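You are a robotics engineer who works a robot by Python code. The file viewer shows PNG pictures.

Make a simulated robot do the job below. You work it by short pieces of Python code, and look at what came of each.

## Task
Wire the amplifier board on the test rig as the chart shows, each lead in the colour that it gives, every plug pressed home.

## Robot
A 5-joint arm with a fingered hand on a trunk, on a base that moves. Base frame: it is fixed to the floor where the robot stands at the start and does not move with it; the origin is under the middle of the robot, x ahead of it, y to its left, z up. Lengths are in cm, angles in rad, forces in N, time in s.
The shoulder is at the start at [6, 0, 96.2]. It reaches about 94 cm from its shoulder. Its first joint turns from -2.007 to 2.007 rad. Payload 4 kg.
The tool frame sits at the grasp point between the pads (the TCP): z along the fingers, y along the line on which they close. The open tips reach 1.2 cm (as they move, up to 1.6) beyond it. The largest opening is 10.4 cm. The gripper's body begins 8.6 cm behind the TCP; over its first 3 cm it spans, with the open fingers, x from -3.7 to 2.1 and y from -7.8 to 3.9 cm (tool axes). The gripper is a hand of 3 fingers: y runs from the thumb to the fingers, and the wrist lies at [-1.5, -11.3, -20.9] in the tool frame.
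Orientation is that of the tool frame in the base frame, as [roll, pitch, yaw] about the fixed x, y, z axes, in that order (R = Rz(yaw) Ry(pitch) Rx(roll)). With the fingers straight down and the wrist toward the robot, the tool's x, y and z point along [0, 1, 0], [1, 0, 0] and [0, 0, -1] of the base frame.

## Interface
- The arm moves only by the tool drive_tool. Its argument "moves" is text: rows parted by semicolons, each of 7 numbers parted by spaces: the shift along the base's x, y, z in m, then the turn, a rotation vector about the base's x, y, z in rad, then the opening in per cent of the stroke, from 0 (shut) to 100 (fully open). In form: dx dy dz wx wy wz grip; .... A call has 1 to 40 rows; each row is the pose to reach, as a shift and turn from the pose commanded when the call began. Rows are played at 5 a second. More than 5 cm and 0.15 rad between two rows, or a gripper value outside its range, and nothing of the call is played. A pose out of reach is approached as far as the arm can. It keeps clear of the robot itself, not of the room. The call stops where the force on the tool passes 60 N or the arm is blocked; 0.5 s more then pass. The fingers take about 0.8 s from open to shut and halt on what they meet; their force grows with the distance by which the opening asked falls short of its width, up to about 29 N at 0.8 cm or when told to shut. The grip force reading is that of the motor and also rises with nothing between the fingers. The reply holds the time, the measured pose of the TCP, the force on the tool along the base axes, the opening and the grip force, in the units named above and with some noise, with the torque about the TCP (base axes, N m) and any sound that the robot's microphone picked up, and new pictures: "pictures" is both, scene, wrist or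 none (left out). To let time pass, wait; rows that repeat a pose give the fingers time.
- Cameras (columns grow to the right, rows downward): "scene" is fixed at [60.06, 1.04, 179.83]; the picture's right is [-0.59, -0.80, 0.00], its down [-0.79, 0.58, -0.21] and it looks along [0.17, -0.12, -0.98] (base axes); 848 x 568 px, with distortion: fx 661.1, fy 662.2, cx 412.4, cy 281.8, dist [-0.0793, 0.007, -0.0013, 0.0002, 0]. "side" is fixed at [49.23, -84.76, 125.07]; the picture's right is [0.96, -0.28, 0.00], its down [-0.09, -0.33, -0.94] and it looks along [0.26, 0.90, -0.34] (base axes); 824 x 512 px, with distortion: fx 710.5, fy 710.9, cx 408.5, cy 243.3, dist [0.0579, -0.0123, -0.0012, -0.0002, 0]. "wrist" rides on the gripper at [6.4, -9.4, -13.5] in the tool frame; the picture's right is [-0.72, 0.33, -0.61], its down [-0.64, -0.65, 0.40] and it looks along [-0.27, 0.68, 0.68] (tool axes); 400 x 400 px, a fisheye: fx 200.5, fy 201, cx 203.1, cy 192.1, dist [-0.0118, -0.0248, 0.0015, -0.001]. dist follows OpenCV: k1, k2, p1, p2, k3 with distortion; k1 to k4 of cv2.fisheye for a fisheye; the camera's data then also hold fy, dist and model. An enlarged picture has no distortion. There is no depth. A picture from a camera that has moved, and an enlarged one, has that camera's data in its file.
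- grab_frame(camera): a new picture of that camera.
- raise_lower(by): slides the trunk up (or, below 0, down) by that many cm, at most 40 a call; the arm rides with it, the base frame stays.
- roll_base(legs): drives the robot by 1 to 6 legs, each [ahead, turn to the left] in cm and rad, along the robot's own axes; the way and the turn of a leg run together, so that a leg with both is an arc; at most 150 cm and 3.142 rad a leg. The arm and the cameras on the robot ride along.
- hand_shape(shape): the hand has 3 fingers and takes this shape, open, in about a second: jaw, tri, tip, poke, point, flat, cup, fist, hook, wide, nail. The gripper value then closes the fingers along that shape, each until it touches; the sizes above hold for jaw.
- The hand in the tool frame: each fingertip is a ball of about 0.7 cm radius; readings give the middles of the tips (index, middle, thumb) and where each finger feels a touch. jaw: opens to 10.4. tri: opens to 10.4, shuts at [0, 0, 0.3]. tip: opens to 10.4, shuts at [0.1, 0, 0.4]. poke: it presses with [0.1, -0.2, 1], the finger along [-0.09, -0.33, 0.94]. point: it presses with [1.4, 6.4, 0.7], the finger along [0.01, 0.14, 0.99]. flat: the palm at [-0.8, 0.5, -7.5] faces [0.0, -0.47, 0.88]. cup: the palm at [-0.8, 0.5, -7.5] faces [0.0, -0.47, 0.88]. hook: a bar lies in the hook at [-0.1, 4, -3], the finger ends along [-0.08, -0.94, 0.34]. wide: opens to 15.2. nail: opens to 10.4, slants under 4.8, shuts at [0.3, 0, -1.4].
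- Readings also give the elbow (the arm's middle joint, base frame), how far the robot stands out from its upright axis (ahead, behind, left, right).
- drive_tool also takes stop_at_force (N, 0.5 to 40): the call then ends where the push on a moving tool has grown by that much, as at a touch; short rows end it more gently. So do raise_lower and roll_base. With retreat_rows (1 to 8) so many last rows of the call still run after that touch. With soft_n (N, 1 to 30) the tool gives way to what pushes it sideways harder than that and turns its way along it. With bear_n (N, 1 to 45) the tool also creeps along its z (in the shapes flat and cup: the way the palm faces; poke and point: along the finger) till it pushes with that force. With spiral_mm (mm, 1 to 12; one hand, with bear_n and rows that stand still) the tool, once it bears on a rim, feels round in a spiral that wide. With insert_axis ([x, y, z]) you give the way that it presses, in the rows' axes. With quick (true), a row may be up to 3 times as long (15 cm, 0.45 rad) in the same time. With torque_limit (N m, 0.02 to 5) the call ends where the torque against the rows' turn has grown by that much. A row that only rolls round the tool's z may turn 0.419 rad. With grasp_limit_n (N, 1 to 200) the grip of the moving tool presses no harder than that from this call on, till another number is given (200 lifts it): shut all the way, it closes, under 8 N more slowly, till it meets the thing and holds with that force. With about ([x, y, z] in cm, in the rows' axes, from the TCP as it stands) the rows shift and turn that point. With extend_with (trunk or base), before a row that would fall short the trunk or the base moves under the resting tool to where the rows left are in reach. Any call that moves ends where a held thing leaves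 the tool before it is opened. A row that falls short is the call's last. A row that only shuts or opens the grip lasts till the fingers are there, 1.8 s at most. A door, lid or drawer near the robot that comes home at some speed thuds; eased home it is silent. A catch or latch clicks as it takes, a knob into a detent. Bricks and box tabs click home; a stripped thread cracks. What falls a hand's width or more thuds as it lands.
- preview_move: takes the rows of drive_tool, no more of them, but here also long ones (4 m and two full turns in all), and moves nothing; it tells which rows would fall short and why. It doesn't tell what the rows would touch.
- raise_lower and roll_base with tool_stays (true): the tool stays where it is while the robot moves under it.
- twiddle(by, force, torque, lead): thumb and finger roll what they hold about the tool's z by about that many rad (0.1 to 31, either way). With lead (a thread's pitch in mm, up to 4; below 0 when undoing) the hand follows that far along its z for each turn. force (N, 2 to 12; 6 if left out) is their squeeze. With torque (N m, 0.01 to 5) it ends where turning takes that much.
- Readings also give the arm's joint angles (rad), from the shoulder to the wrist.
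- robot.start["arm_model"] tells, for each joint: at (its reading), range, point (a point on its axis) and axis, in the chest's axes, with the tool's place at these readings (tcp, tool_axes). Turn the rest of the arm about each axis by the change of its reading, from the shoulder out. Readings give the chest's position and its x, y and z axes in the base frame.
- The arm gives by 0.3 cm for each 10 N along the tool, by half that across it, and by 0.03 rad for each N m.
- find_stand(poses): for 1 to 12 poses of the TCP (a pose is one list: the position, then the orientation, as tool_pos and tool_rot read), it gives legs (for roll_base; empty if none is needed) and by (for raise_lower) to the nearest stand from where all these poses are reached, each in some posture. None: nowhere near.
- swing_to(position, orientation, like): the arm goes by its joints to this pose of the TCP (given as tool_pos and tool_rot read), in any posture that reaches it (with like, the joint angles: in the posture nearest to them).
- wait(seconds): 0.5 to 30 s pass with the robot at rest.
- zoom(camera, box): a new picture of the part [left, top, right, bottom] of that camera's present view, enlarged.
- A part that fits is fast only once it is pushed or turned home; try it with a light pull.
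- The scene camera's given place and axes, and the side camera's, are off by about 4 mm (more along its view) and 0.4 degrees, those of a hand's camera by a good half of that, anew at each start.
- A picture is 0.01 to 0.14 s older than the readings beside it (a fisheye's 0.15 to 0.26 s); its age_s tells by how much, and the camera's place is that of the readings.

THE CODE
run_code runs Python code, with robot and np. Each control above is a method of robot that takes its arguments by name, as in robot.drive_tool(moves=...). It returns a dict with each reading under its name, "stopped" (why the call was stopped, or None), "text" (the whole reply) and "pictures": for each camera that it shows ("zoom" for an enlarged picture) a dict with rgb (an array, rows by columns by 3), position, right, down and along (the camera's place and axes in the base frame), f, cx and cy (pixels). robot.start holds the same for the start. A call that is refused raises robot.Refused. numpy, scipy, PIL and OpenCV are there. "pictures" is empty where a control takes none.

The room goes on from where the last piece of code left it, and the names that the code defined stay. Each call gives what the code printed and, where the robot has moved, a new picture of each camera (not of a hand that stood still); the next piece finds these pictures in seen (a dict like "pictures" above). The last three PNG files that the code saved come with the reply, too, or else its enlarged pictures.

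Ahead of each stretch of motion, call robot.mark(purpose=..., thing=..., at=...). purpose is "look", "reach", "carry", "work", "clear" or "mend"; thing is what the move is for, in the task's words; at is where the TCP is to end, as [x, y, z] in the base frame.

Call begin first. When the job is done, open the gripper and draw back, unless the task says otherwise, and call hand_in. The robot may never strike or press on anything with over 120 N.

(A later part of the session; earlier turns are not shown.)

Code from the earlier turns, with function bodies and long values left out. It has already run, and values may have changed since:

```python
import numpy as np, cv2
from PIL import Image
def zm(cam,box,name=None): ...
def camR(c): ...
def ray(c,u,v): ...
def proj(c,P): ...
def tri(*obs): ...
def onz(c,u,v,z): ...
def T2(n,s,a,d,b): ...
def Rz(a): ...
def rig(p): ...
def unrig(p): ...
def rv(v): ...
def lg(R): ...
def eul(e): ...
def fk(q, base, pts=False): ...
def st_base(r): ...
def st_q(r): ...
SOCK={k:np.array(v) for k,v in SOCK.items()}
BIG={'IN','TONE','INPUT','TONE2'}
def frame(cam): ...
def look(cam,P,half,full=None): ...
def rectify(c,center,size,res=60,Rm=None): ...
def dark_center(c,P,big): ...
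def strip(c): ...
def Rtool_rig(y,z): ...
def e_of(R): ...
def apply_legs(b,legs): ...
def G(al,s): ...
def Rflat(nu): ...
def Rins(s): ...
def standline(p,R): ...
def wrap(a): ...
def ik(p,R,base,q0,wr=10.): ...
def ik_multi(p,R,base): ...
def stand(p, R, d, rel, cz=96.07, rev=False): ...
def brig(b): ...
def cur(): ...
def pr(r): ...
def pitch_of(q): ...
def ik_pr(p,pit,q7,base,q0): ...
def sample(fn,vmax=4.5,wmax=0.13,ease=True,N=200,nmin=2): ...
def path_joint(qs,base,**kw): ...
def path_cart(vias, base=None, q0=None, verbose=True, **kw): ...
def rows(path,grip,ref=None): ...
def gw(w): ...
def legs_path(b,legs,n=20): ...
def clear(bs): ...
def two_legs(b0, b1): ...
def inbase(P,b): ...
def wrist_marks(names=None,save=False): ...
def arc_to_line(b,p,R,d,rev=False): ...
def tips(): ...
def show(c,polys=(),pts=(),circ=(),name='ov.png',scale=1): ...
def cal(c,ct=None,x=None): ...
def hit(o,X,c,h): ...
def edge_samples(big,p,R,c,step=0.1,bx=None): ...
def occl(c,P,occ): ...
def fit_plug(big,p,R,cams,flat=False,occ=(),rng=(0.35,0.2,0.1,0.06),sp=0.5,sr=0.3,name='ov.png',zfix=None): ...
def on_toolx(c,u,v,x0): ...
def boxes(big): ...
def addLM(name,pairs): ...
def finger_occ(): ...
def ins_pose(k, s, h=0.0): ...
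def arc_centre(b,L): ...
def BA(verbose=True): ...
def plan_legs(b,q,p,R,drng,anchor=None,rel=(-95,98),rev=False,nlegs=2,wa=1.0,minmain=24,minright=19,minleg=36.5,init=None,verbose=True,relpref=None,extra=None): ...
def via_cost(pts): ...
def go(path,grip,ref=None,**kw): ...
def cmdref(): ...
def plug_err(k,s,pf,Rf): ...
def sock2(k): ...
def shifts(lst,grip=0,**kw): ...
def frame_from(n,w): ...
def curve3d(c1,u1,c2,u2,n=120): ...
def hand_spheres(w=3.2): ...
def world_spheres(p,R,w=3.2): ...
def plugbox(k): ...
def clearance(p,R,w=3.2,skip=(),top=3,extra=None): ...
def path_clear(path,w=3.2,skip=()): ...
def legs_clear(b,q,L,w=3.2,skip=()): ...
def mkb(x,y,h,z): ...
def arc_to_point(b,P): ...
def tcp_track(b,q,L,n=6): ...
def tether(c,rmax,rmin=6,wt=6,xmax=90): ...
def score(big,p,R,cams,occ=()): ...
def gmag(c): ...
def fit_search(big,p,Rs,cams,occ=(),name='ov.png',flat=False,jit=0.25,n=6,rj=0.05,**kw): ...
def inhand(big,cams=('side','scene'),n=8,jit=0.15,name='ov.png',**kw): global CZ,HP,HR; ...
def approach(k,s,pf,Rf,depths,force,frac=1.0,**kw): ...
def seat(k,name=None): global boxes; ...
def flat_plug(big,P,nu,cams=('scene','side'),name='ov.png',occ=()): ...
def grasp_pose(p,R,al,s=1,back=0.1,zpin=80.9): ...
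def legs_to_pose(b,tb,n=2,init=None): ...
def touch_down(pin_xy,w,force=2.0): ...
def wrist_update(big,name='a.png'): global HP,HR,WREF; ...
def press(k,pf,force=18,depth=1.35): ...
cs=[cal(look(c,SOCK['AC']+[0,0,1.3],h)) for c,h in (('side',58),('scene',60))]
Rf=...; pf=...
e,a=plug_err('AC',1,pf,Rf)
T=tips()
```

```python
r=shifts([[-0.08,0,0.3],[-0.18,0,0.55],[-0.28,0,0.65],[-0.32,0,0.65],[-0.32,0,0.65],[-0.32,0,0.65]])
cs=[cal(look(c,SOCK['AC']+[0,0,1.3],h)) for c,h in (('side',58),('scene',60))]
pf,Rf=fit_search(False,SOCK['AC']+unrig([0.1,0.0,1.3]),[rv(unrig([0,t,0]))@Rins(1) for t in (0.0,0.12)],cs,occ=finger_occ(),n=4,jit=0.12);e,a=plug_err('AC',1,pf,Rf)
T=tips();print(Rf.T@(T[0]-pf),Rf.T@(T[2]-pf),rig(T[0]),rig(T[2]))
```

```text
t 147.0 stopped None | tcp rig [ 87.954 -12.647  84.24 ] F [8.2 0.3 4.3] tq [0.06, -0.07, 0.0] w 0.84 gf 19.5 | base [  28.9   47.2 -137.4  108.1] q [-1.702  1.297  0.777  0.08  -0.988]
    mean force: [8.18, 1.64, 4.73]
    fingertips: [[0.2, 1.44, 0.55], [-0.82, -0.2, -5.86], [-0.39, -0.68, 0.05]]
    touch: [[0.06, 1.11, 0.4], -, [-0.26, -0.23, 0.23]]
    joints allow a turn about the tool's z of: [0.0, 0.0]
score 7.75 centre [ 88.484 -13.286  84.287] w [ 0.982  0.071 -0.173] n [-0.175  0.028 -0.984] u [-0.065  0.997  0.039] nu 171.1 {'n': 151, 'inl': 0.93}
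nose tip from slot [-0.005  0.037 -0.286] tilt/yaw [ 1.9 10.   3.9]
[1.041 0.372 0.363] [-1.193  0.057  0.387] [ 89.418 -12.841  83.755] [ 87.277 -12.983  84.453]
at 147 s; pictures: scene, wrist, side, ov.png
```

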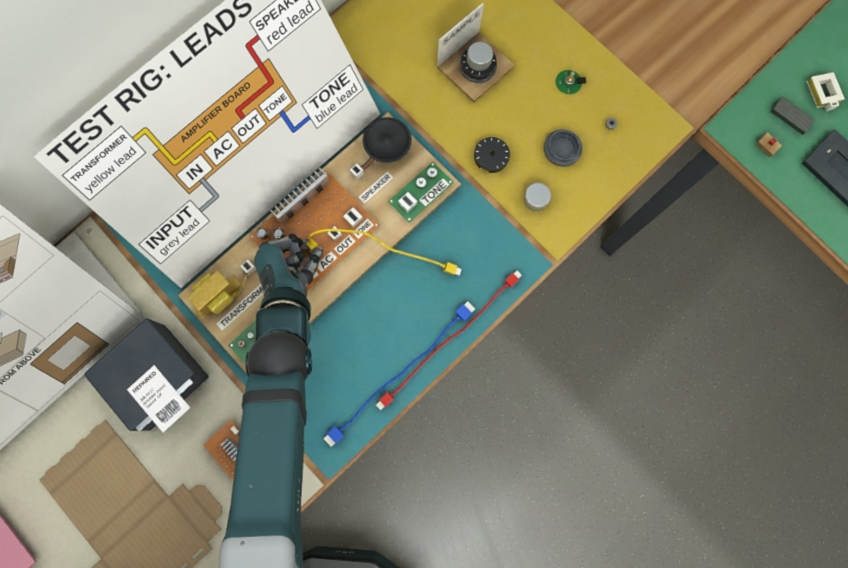

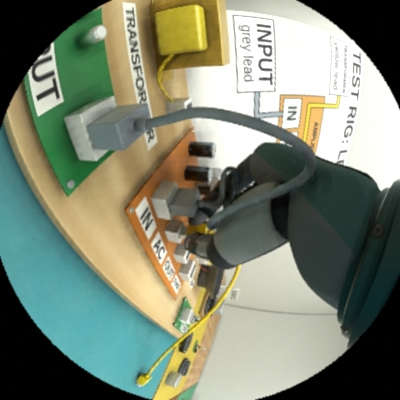

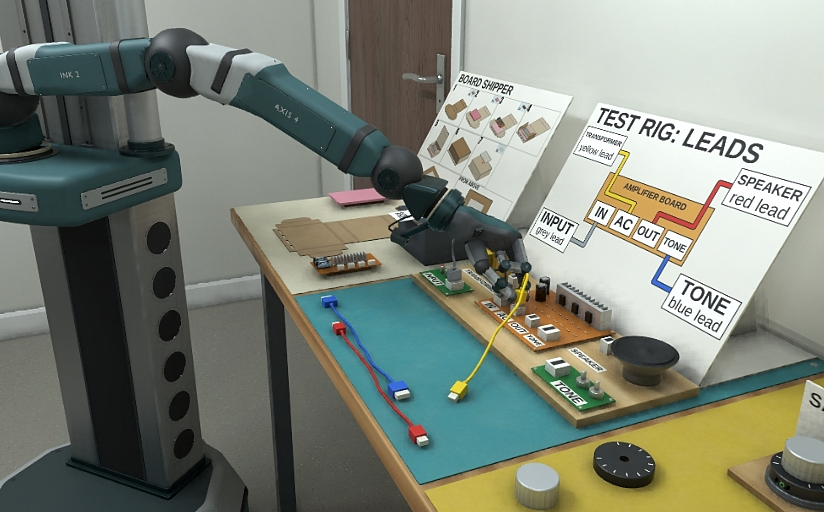

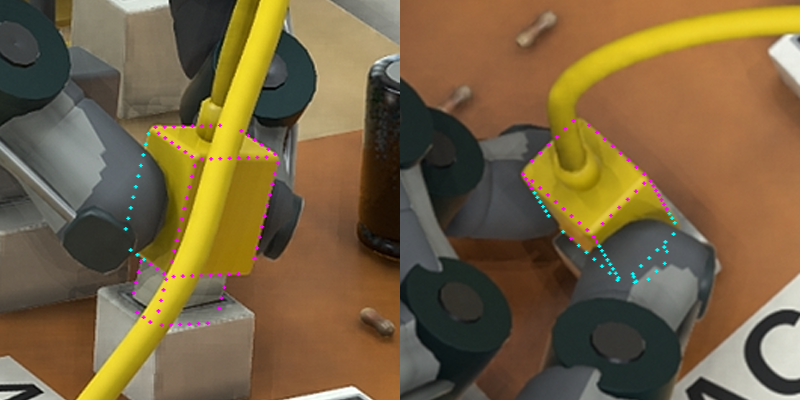

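```python
robot.mark(purpose='mend',thing='yellow lead, tilted plug in socket AC',at=[float(v) for v in cur()[0]+unrig([0,-0.1,0.3])])
r=shifts([[0.15,-0.03,0.15],[0.28,-0.05,0.28],[0.3,-0.05,0.3]]+[[0.3,-0.05,0.3]]*3,grasp_limit_n=4)
def fit_in_socket(k,guess=(0.1,0,1.3),tilts=(0.0,0.12)):
    cs=[cal(look(c,SOCK[k]+[0,0,1.3],h)) for c,h in (('side',58),('scene',60))]
    pf,Rf=fit_search(k in BIG,SOCK[k]+unrig(guess),[rv(unrig([0,t,0]))@Rins(1) for t in tilts],cs,occ=finger_occ(),n=4,jit=0.12);plug_err(k,1,pf,Rf)
    T=tips();print('index',Rf.T@(T[0]-pf),'thumb',Rf.T@(T[2]-pf),rig(T[0]),rig(T[2]));return pf,Rf
pf,Rf=fit_in_socket('AC')
```

```text
t 148.5 stopped None | tcp rig [ 87.825 -12.883  84.38 ] F [1.1 0.8 3.8] tq [0.01, -0.03, 0.01] w 0.81 gf 4.5 | base [  28.9   47.3 -137.5  108.1] q [-1.7    1.304  0.757  0.096 -0.988]
    mean force: [1.74, 1.23, 3.92]
    fingertips: [[0.06, 1.3, 0.53], [-0.79, -0.25, -5.76], [-0.18, -1.03, 0.3]]
    touch: [[0.12, 0.88, 0.36], -, [-0.13, -0.48, 0.27]]
    joints allow a turn about the tool's z of: [0.0, 0.0]
score 7.62 centre [ 88.222 -13.418  84.343] w [ 1.    -0.008 -0.012] n [-0.011  0.096 -0.995] u [0.01  0.995 0.096] nu 96.6 {'n': 162, 'inl': 0.93}
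nose tip from slot [ 0.004  0.018 -0.249] tilt/yaw [ 5.5  0.7 -0.5]
index [0.927 0.355 0.226] thumb [-1.413  0.118  0.142] [ 89.147 -13.167  84.   ] [ 86.809 -13.253  84.256]
at 149 s; pictures: scene, wrist, side, ov.png
```

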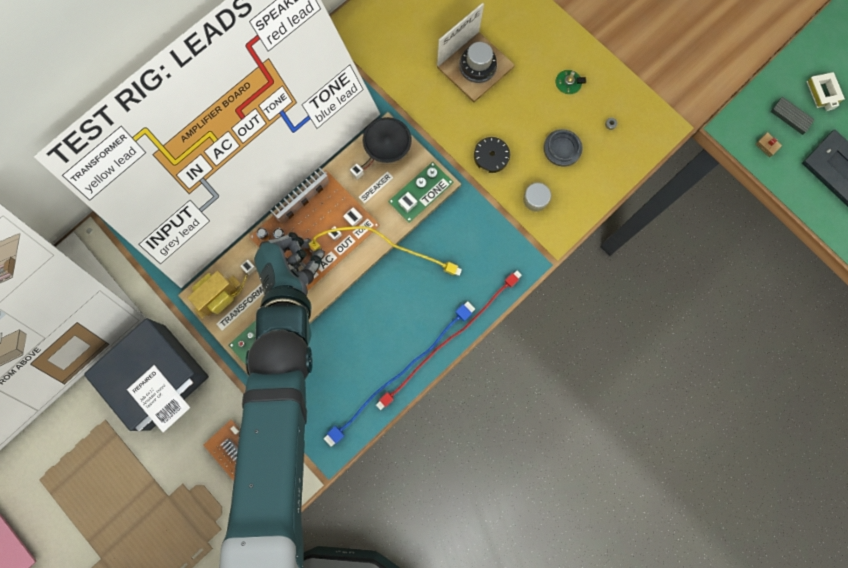

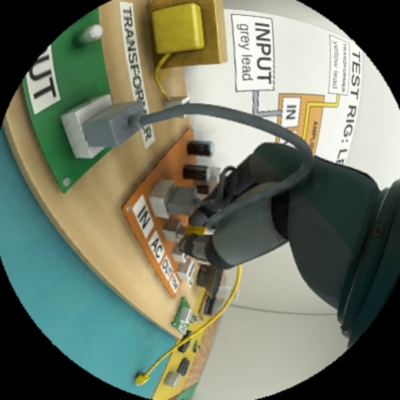

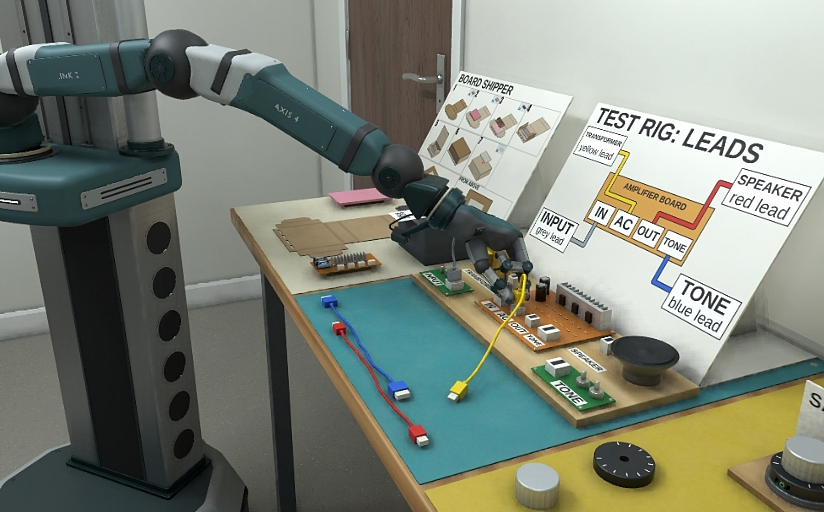

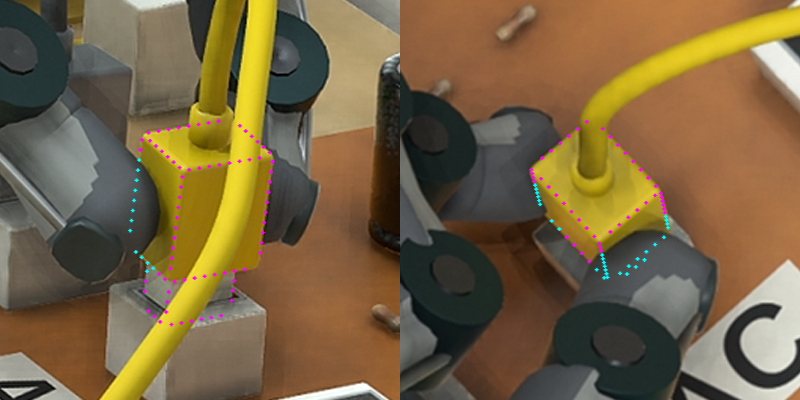

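```python
robot.mark(purpose='work',thing='yellow lead, plug into socket AC',at=[float(v) for v in cur()[0]+[0,0,-0.55]])
r=shifts([[-0.04,0.1,-z] for z in np.arange(0.12,1.1,0.12)],stop_at_force=12,grasp_limit_n=8)
pf,Rf=fit_in_socket('AC',(0,0,0.95),(0,))
```

```text
t 150.7 stopped None | tcp rig [ 87.819 -12.761  83.92 ] F [ 3.   1.4 10.8] tq [0.04, -0.09, 0.0] w 0.68 gf 7.8 | base [  28.9   47.4 -137.5  108.1] q [-1.702  1.307  0.771  0.073 -0.988]
    fingertips: [[0.06, 1.3, 0.53], [-0.82, -0.19, -5.78], [-0.34, -1.02, 0.32]]
    touch: [[0.05, 0.93, 0.38], -, [-0.22, -0.5, 0.32]]
    joints allow a turn about the tool's z of: [0.0, 0.0]
score 8.04 centre [ 88.268 -13.154  84.173] w [ 0.998  0.056 -0.023] n [-0.021 -0.044 -0.999] u [-0.057  0.997 -0.042] nu -115.8 {'n': 171, 'inl': 0.86}
nose tip from slot [ 0.033  0.052 -0.424] tilt/yaw [-2.5  1.3  3.2]
index [0.895 0.601 0.083] thumb [-1.45   0.318 -0.01 ] [ 89.144 -13.048  83.548] [ 86.815 -13.259  83.89 ]
at 151 s; pictures: scene, wrist, side, ov.png
```

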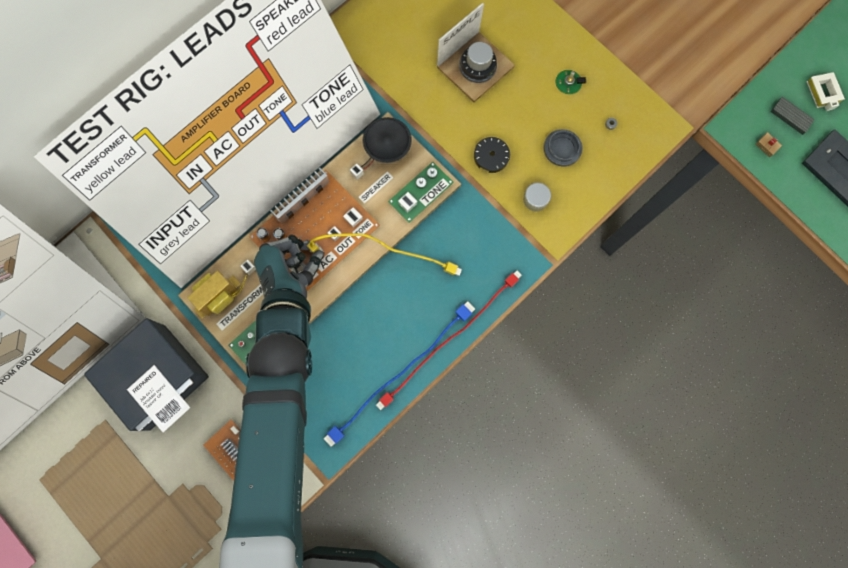

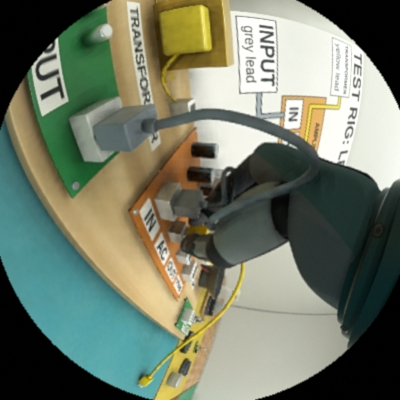

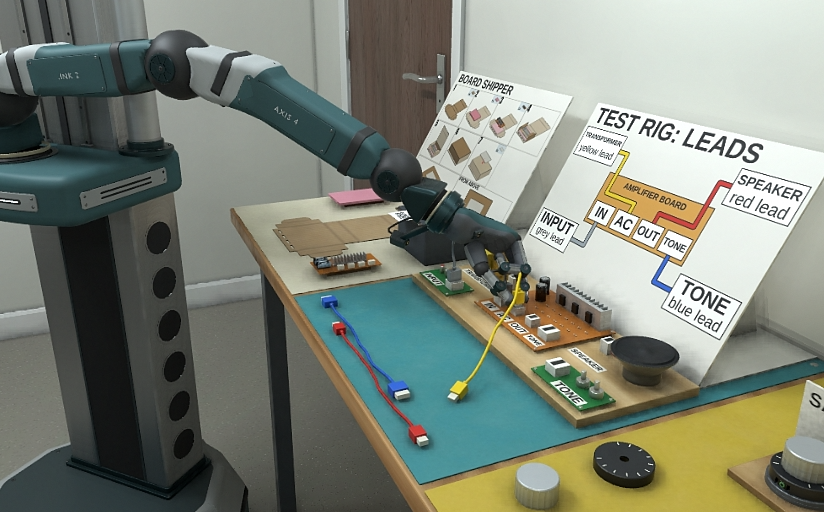

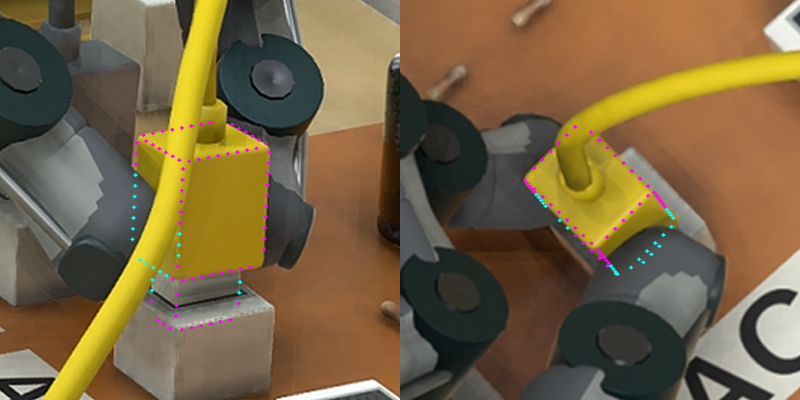

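```python
r=shifts([[0.1,0,0.35],[0.15,0,0.6],[0.15,0,0.65],[0.15,0,0.65]],grip=[0,0,gw(2.4),gw(2.4)])
T=tips();mid=(T[0]+T[2])/2;print(rig(T[0]),rig(T[2]))
pf,Rf=fit_in_socket('AC',(0,0,1.25),(0,))
```

```text
t 152.6 stopped None | tcp rig [ 87.944 -12.646  83.82 ] F [ 1.2 -0.4  0.5] tq [0.03, 0.04, 0.0] w 2.46 gf 5.2 | base [  29.    47.3 -137.5  108.1] q [-1.702  1.312  0.756  0.093 -0.988]
    fingertips: [[0.14, 1.41, 0.14], [-0.89, -0.27, -5.1], [0.06, -1.07, 0.09]]
    touch: [[0.11, 0.83, 0.08], -, [0.16, -0.64, 0.18]]
    joints allow a turn about the tool's z of: [0.0, 0.0]
[ 89.359 -12.599  83.668] [ 86.88  -12.697  83.678]
score 8.09 centre [ 88.197 -13.226  84.166] w [0.999 0.046 0.004] n [ 0.005 -0.015 -1.   ] u [-0.046  0.999 -0.015] nu -72.0 {'n': 169, 'inl': 0.91}
nose tip from slot [ 0.005  0.027 -0.433] tilt/yaw [-0.9 -0.3  2.7]
index [1.188 0.494 0.581] thumb [-1.294  0.473  0.597] [ 89.359 -12.599  83.668] [ 86.88  -12.697  83.678]
at 153 s; pictures: scene, wrist, side, ov.png
```

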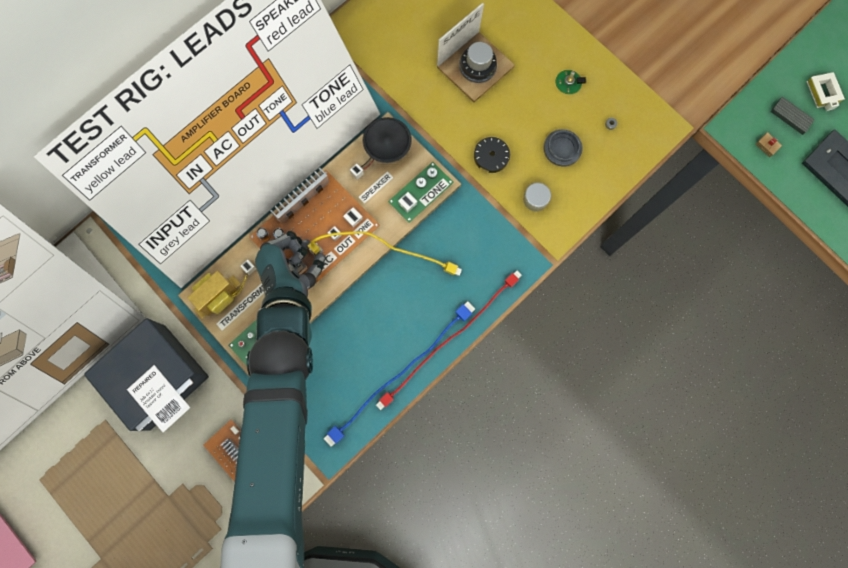

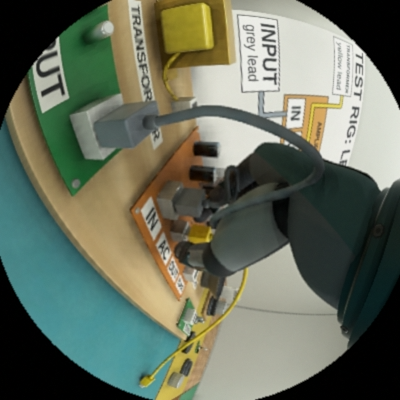

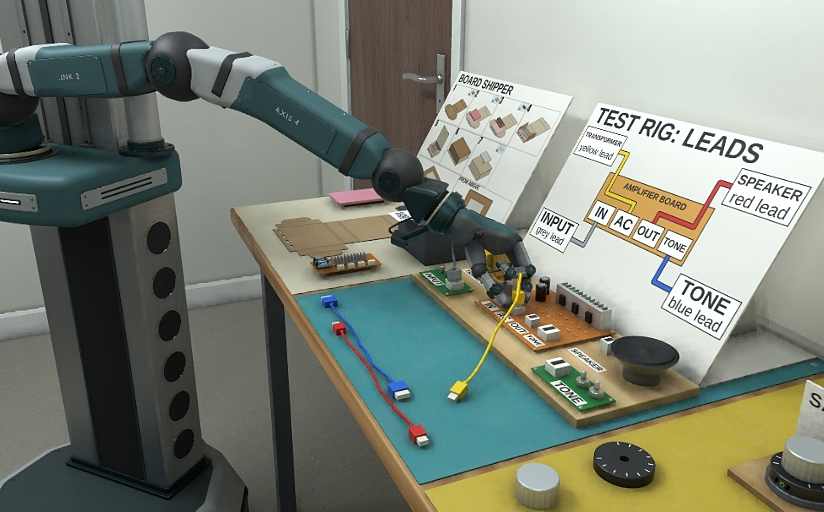

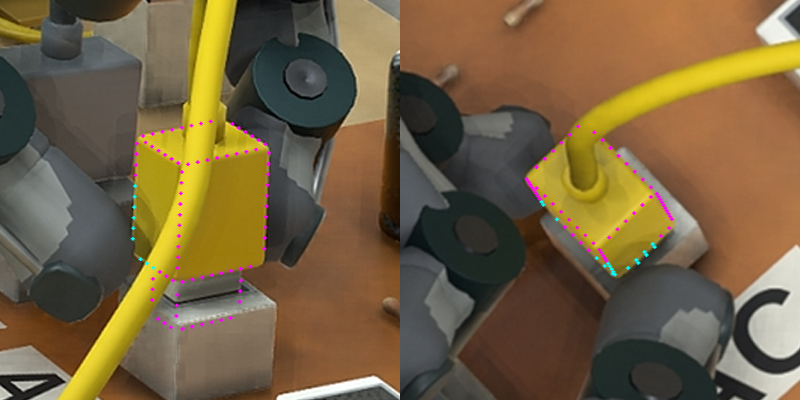

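```python
r=shifts([[0.03,-0.2,0.5],[0.06,-0.45,0.9],[0.06,-0.48,0.95],[0.06,-0.48,0.95]],grip=gw(2.4))
T=tips();print(rig(T[0]),rig(T[2]))
r=shifts([[0,0,0]]*3,grip=0,grasp_limit_n=12)
pf,Rf=fit_in_socket('AC',(0,0,1.25),(0,))
```

```text
t 153.9 stopped None | tcp rig [ 87.927 -13.198  84.91 ] F [ 0.4 -0.   0.7] tq [0.01, 0.03, -0.03] w 1.53 gf 0.8 | base [  29.    47.3 -137.5  108.1] q [-1.696  1.311  0.73   0.119 -0.991]
    fingertips: [[-0.03, 1.63, 0.41], [-0.81, -0.34, -4.92], [0.04, -1.46, 0.33]]
    joints allow a turn about the tool's z of: [0.0, 0.0]
[ 89.573 -13.455  84.685] [ 86.482 -13.442  84.602]
t 155.1 stopped None | tcp rig [ 87.926 -13.207  84.88 ] F [ 0.1 -0.7  0.1] tq [0.0, 0.0, -0.02] w 1.43 gf 11.8 | base [  29.    47.3 -137.5  108.1] q [-1.696  1.312  0.73   0.119 -0.99 ]
    mean force: [0.09, -0.51, -0.45]
    fingertips: [[0.1, 1.33, 0.29], [-0.77, -0.21, -5.64], [0.0, -1.08, 0.2]]
    touch: [[0.01, 0.82, 0.32], -, [-0.04, -0.54, 0.19]]
    joints allow a turn about the tool's z of: [0.0, 0.0]
score 6.66 centre [ 88.185 -13.211  84.177] w [ 0.999 -0.002  0.049] n [ 0.049  0.004 -0.999] u [0.001 1.    0.005] nu 5.2 {'n': 112, 'inl': 0.87}
nose tip from slot [ 0.066  0.074 -0.42 ] tilt/yaw [ 0.3 -2.8 -0.1]
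index [ 1.104 -0.412 -0.083] thumb [-1.302 -0.593 -0.167] [ 89.267 -13.298  84.642] [ 86.855 -13.379  84.704]
at 155 s; pictures: scene, wrist, side, ov.png
```

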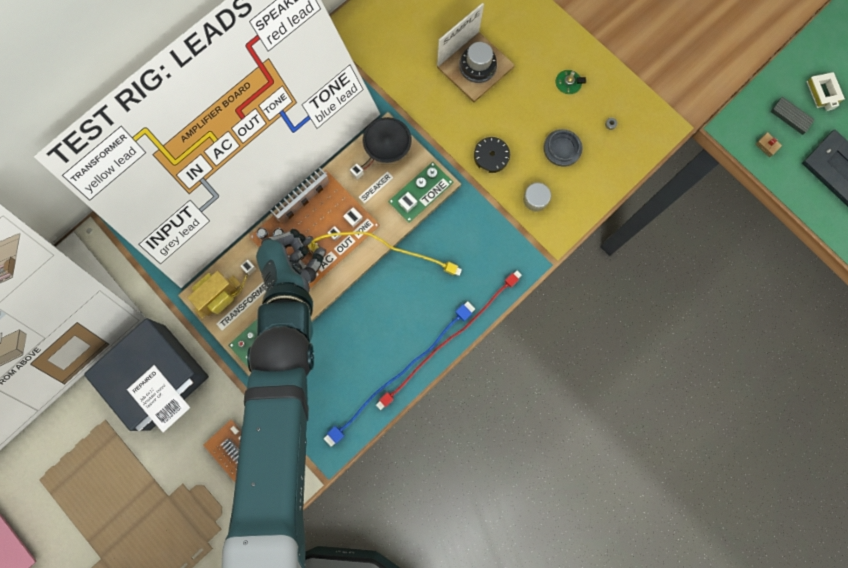

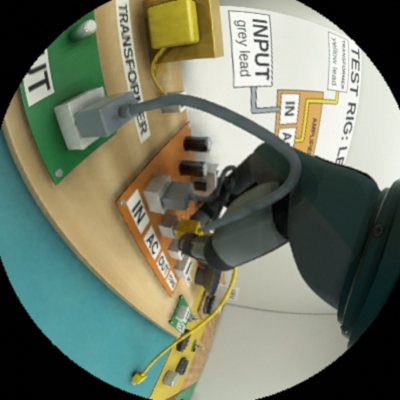

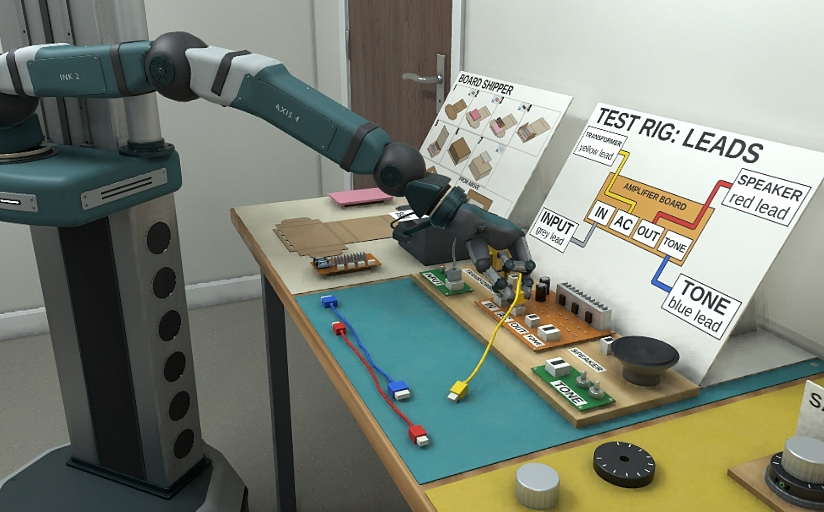

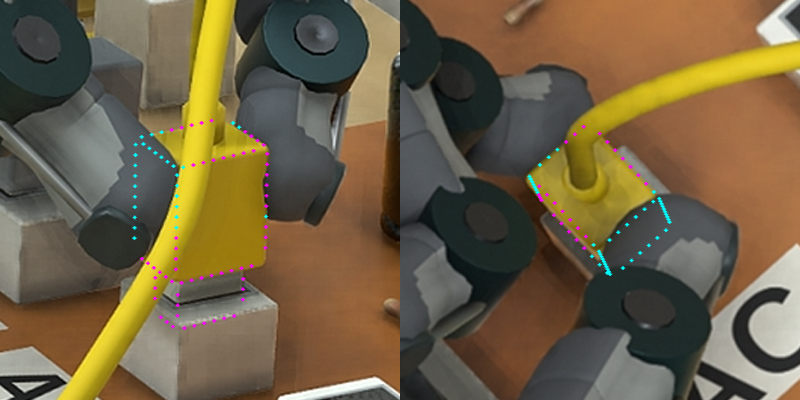

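```python
r=shifts([[0.0,-0.07*z,-z] for z in np.arange(0.12,1.35,0.12)],stop_at_force=16)
pf,Rf=fit_in_socket('AC',(0,0,0.95),(0,))
```

```text
t 157.6 stopped None | tcp rig [ 88.062 -13.325  84.25 ] F [-1.4  0.3 11.6] tq [0.02, -0.02, -0.03] w 1.46 gf 11.4 | base [  28.8   47.4 -137.5  108.1] q [-1.696  1.333  0.707  0.113 -0.99 ]
    fingertips: [[0.02, 1.32, 0.36], [-0.76, -0.32, -5.79], [-0.4, -1.02, 0.1]]
    touch: [[0.0, 0.96, 0.3], -, [-0.33, -0.53, 0.22]]
    joints allow a turn about the tool's z of: [0.0, 0.0]
score 7.25 centre [ 88.342 -13.332  84.104] w [ 0.996  0.035 -0.083] n [-0.085  0.057 -0.995] u [-0.03   0.998  0.06 ] nu 146.4 {'n': 114, 'inl': 0.93}
nose tip from slot [ 0.002  0.039 -0.487] tilt/yaw [3.3 4.8 1.9]
index [ 1.051 -0.024 -0.227] thumb [-1.33  -0.226 -0.32 ] [ 89.398 -13.523  84.026] [ 87.046 -13.711  84.421]
at 158 s; pictures: scene, wrist, side, ov.png
```

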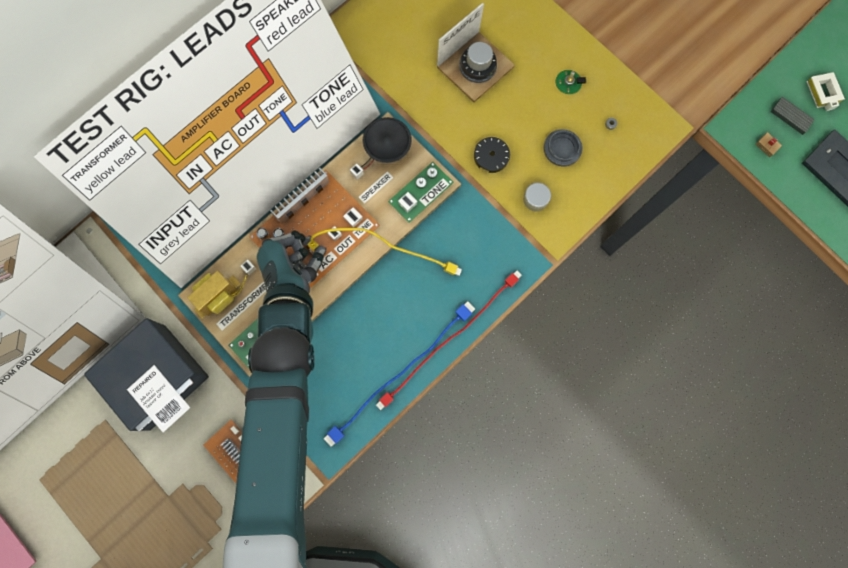

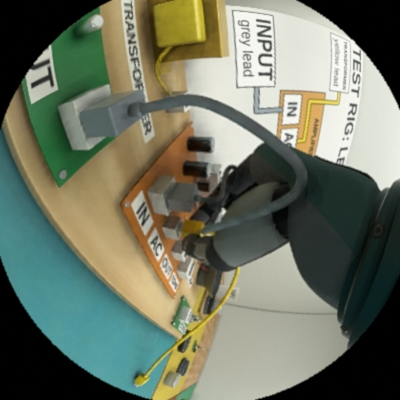

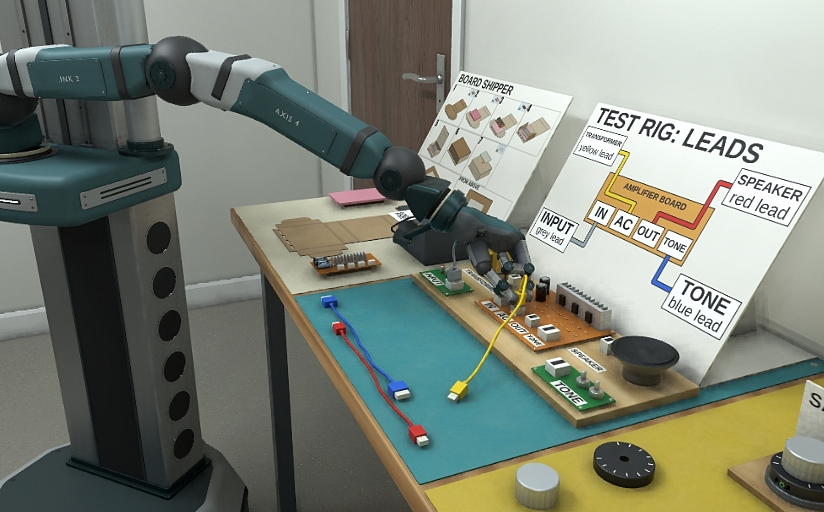

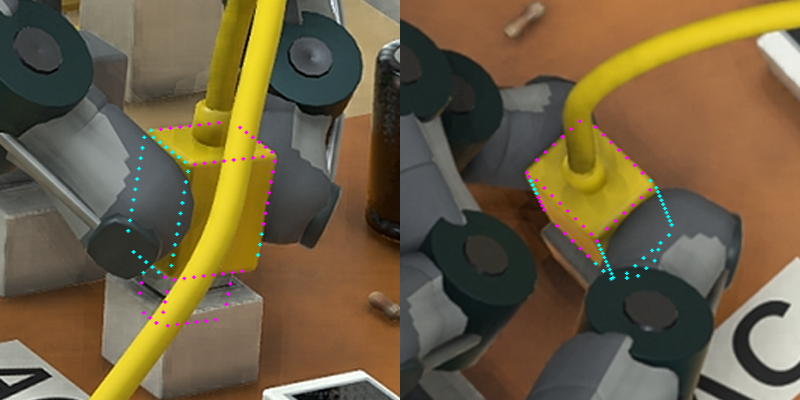

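```python
import inspect
p,R,q,b=cur()
print(rig(p),q,b)
```

```text
[ 88.062 -13.325  84.25 ] [-1.696  1.333  0.707  0.113 -0.99 ] [ 22.82   50.51   -2.277 108.12 ]
at 158 s; pictures: none, as the robot has not moved
```

```python
robot.mark(purpose="work",thing="yellow plug in AC socket",at=(cur()[0]+[0,0,-0.4]).tolist())
r=shifts([[-0.03,0.015,-0.15],[-0.06,0.03,-0.3],[-0.09,0.04,-0.45],[-0.1,0.05,-0.6],[-0.1,0.05,-0.72]],stop_at_force=9,grasp_limit_n=14)
pf,Rf=fit_in_socket('AC',guess=(0.05,-0.05,0.95),tilts=(0.0,0.08))
```

```text
t 158.9 stopped None | tcp rig [ 87.889 -13.263  83.75 ] F [ 0.1 -0.  14.7] tq [-0.04, 0.01, -0.08] w 1.38 gf 13.7 | base [  28.8   47.4 -137.5  108.1] q [-1.696  1.339  0.712  0.098 -0.99 ]
    fingertips: [[0.15, 1.36, 0.44], [-0.87, -0.21, -5.7], [-0.5, -0.87, 0.08]]
    touch: [[0.09, 1.04, 0.25], -, [-0.39, -0.46, 0.17]]
    joints allow a turn about the tool's z of: [0.0, 0.0]
score 7.29 centre [ 88.384 -13.388  84.053] w [ 0.994  0.017 -0.111] n [-0.112  0.09  -0.99 ] u [-0.007  0.996  0.092] nu 141.1 {'n': 136, 'inl': 0.96}
nose tip from slot [-0.     0.038 -0.529] tilt/yaw [5.2 6.4 0.7]
index [ 0.953  0.555 -0.105] thumb [-1.357  0.171 -0.305] [ 89.27  -13.427  83.389] [ 87.019 -13.7    84.006]
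at 159 s; pictures: scene, wrist, side, ov.png
```

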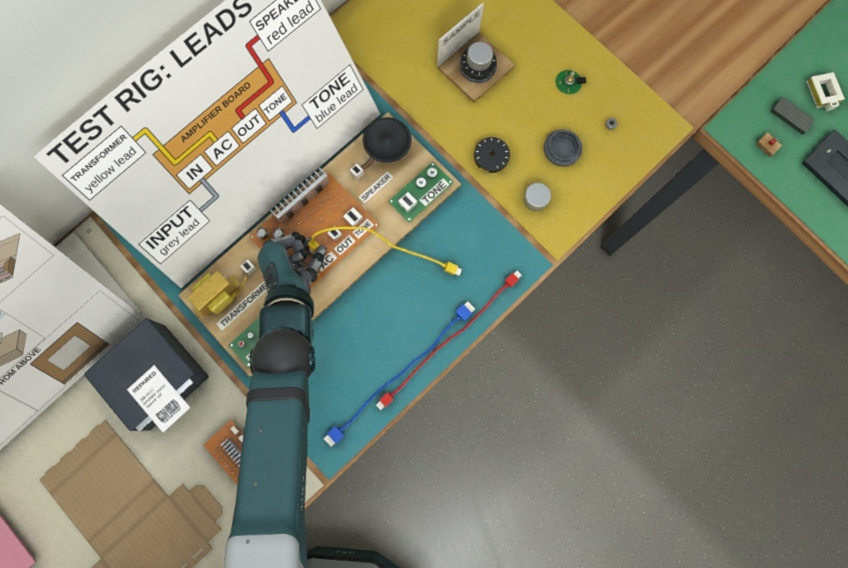

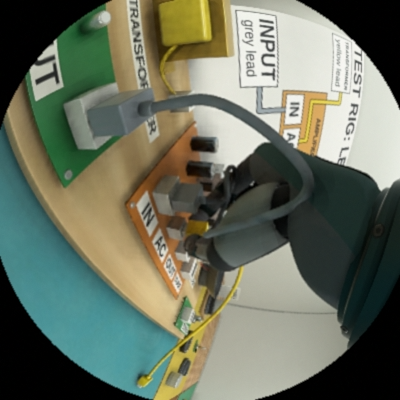

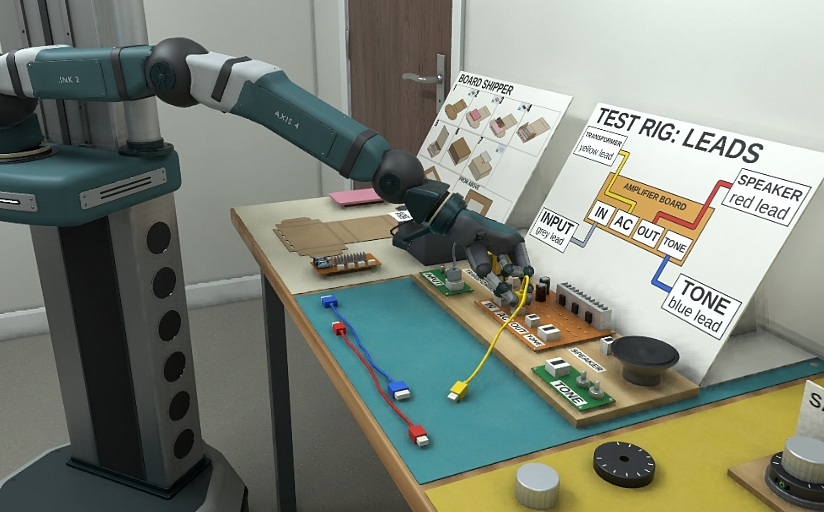

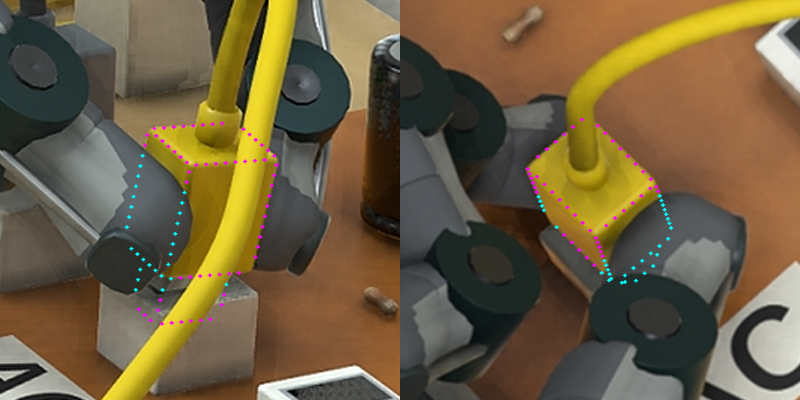

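```python
robot.mark(purpose="mend",thing="yellow plug in AC socket",at=(cur()[0]+[0,0,2.0]).tolist())
g=gw(2.1)
r=shifts([[0.05,0,0.35],[0.1,0,0.65],[0.1,0,0.7],[0.12,0,0.8],[0.15,0,1.5],[0.2,0,2.3]],grip=[0,0,g,g,g,g])
pf,Rf=fit_in_socket('AC',guess=(0.05,-0.05,1.1),tilts=(0.0,0.08))
p,R,q,b=cur();print(rig(R[:,0]),rig(R[:,1]),rig(R[:,2]))
```

```text
t 160.9 stopped None | tcp rig [ 88.116 -13.221  85.05 ] F [-1.  -0.7 -0.2] tq [-0.03, -0.01, 0.01] w 2.13 gf 0.1 | base [  28.9   47.2 -137.5  108. ] q [-1.698  1.312  0.716  0.133 -0.99 ]
    fingertips: [[0.07, 1.64, 0.41], [-0.93, -0.38, -4.72], [-0.06, -1.9, 0.27]]
    joints allow a turn about the tool's z of: [0.0, 0.0]
score 6.94 centre [ 88.362 -13.397  84.06 ] w [ 0.994  0.024 -0.105] n [-0.107  0.093 -0.99 ] u [-0.014  0.995  0.095] nu 139.1 {'n': 179, 'inl': 0.94}
nose tip from slot [-0.014  0.034 -0.522] tilt/yaw [5.4 6.1 1.1]
index [ 1.327 -0.838  0.037] thumb [-2.206 -0.557 -0.006] [ 89.771 -13.406  84.753] [ 86.228 -13.507  84.843]
[-0.001  0.72  -0.694] [0.999 0.029 0.028] [ 0.041 -0.693 -0.719]
at 161 s; pictures: scene, wrist, side, ov.png
```

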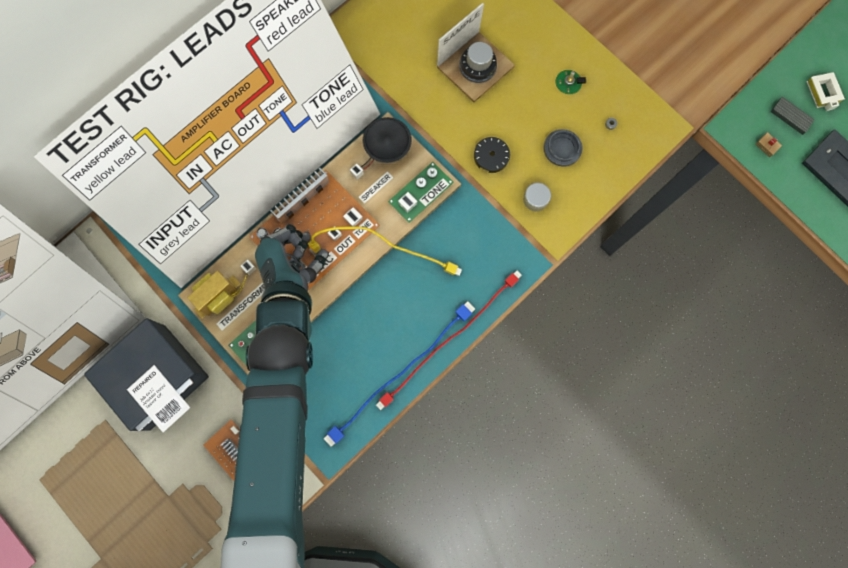

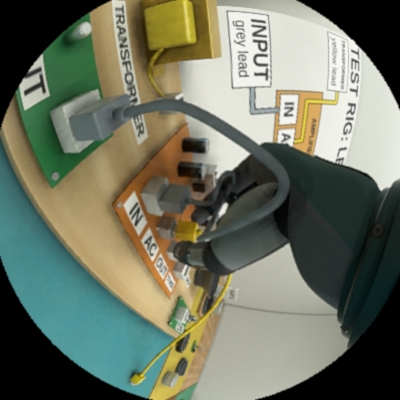

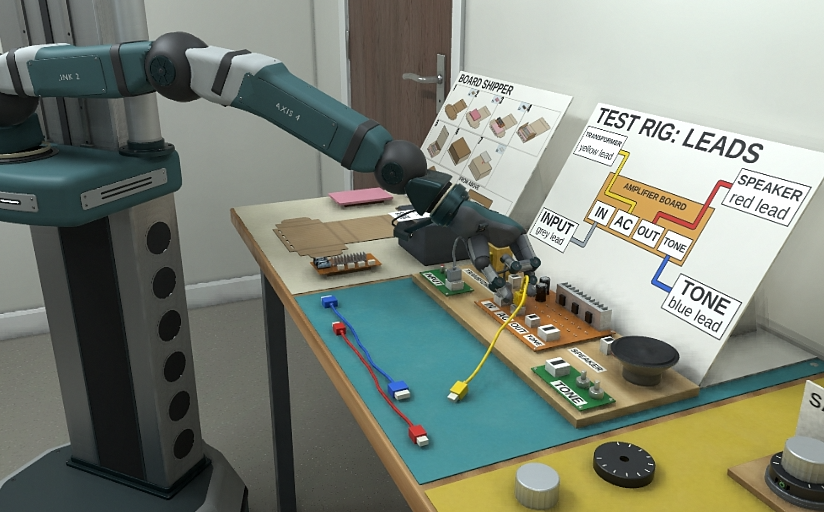

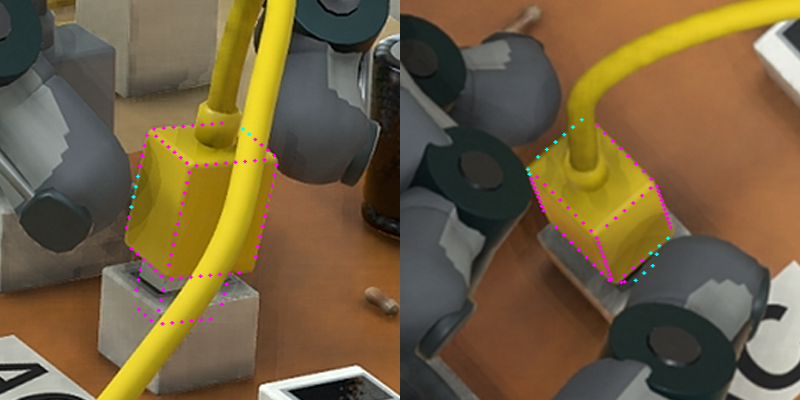

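```python
robot.mark(purpose="work",thing="yellow plug in AC socket",at=(cur()[0]+unrig([0.3,0.05,0.4])).tolist())
g=gw(2.1);g2=gw(0.6)
r=shifts([[0.15,0.03,0.6],[0.28,0.06,1.05],[0.28,0.06,1.1],[0.28,0.06,1.05],[0.28,0.06,0.85],[0.28,0.06,0.65],[0.28,0.06,0.45],[0.28,0.06,0.25]],grip=[g,g,g2,g2,g2,g2,g2,g2],stop_at_force=5)
pf,Rf=fit_in_socket('AC',guess=(0.1,-0.1,1.1),tilts=(0.0,0.08))
```

```text
t 164.5 stopped stopped in row 8: the force on the tool changed by as much as was asked; the commanded pose now lies on the row's line, as far along as the tool got | tcp rig [ 88.388 -13.214  85.72 ] F [-0.2  1.2  2.3] tq [-0.02, 0.01, 0.0] w 0.53 gf 0.7 | base [  28.9   47.3 -137.5  108. ] q [-1.7    1.311  0.703  0.143 -0.988]
    fingertips: [[0.02, 0.79, 0.4], [-0.93, -0.31, -4.85], [-0.13, -0.94, 0.1]]
    touch: [-, -, [0.41, -0.77, 0.7]]
    joints allow a turn about the tool's z of: [0.0, 0.0]
    stopped in row 8: the force on the tool changed by as much as was asked; the commanded pose now lies on the row's line, as far along as the tool got
score 5.67 centre [ 88.366 -13.413  84.054] w [ 0.991  0.024 -0.129] n [-0.13   0.068 -0.989] u [-0.015  0.997  0.07 ] nu 152.5 {'n': 86, 'inl': 0.92}
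nose tip from slot [-0.048 -0.024 -0.528] tilt/yaw [4.  7.4 1.1]
index [ 0.643 -1.486  0.046] thumb [-1.117 -1.518  0.135] [ 89.196 -13.452  85.444] [ 87.454 -13.407  85.709]
at 165 s; pictures: scene, wrist, side, ov.png
```

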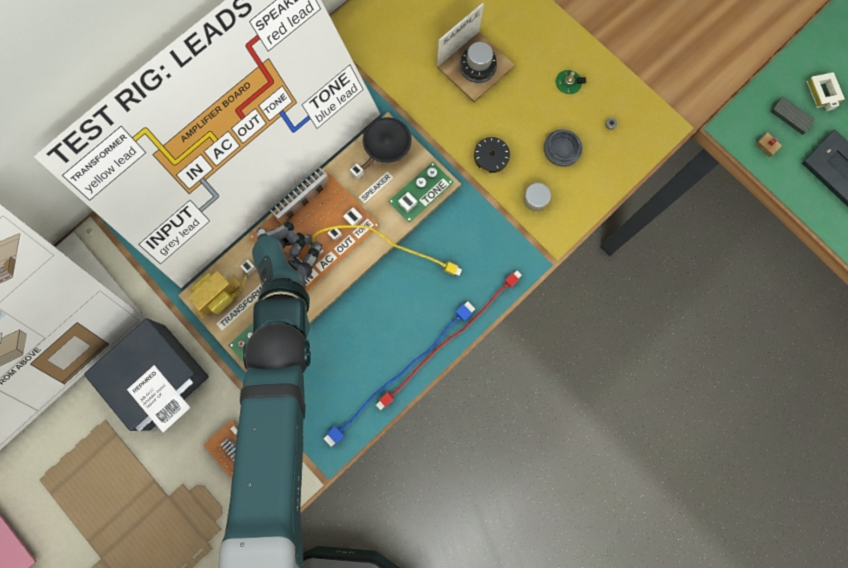

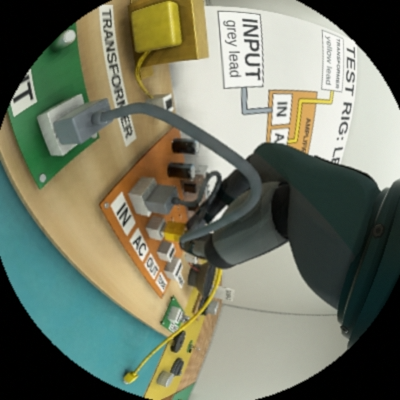

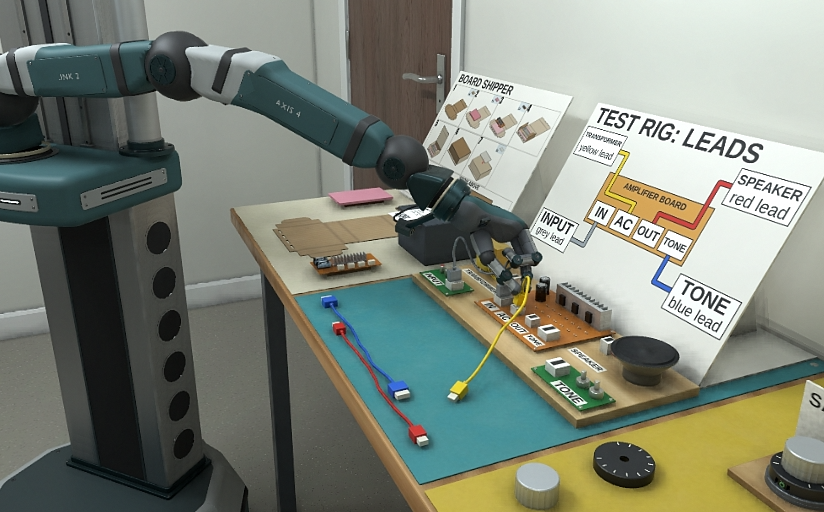

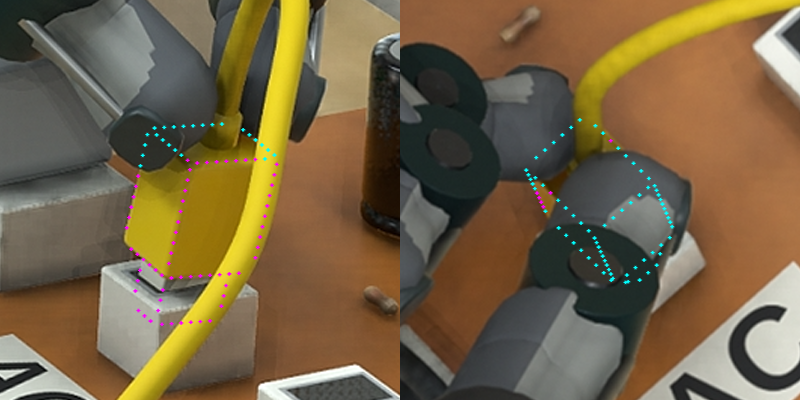

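```python
g2=gw(0.55)
r=shifts([[-0.02*i,0.005*i,-0.17*i] for i in range(1,9)],grip=g2,stop_at_force=16)
pf,Rf=fit_in_socket('AC',guess=(0.05,-0.05,0.95),tilts=(0.0,0.08))
```

```text
t 166.7 stopped None | tcp rig [ 88.239 -13.196  84.46 ] F [-1.7 -0.4  2.5] tq [-0.02, 0.0, -0.02] w 0.9 gf 10.2 | base [  28.9   47.3 -137.5  108. ] q [-1.698  1.328  0.705  0.122 -0.99 ]
    fingertips: [[0.13, 1.15, 0.42], [-0.87, -0.33, -4.74], [-0.01, -1.26, 0.33]]
    touch: [[-0.06, 0.67, 0.32], -, [-0.01, -0.76, 0.38]]
    joints allow a turn about the tool's z of: [0.0, 0.0]
score 6.77 centre [ 88.3   -13.401  84.05 ] w [ 0.999  0.002 -0.052] n [-0.052  0.101 -0.994] u [0.003 0.995 0.101] nu 117.3 {'n': 126, 'inl': 0.95}
nose tip from slot [ 0.014  0.042 -0.539] tilt/yaw [ 5.8  3.  -0. ]
index [ 1.104 -0.11   0.053] thumb [-1.309 -0.078 -0.062] [ 89.408 -13.357  84.107] [ 86.996 -13.473  84.188]
at 167 s; pictures: scene, wrist, side, ov.png
```

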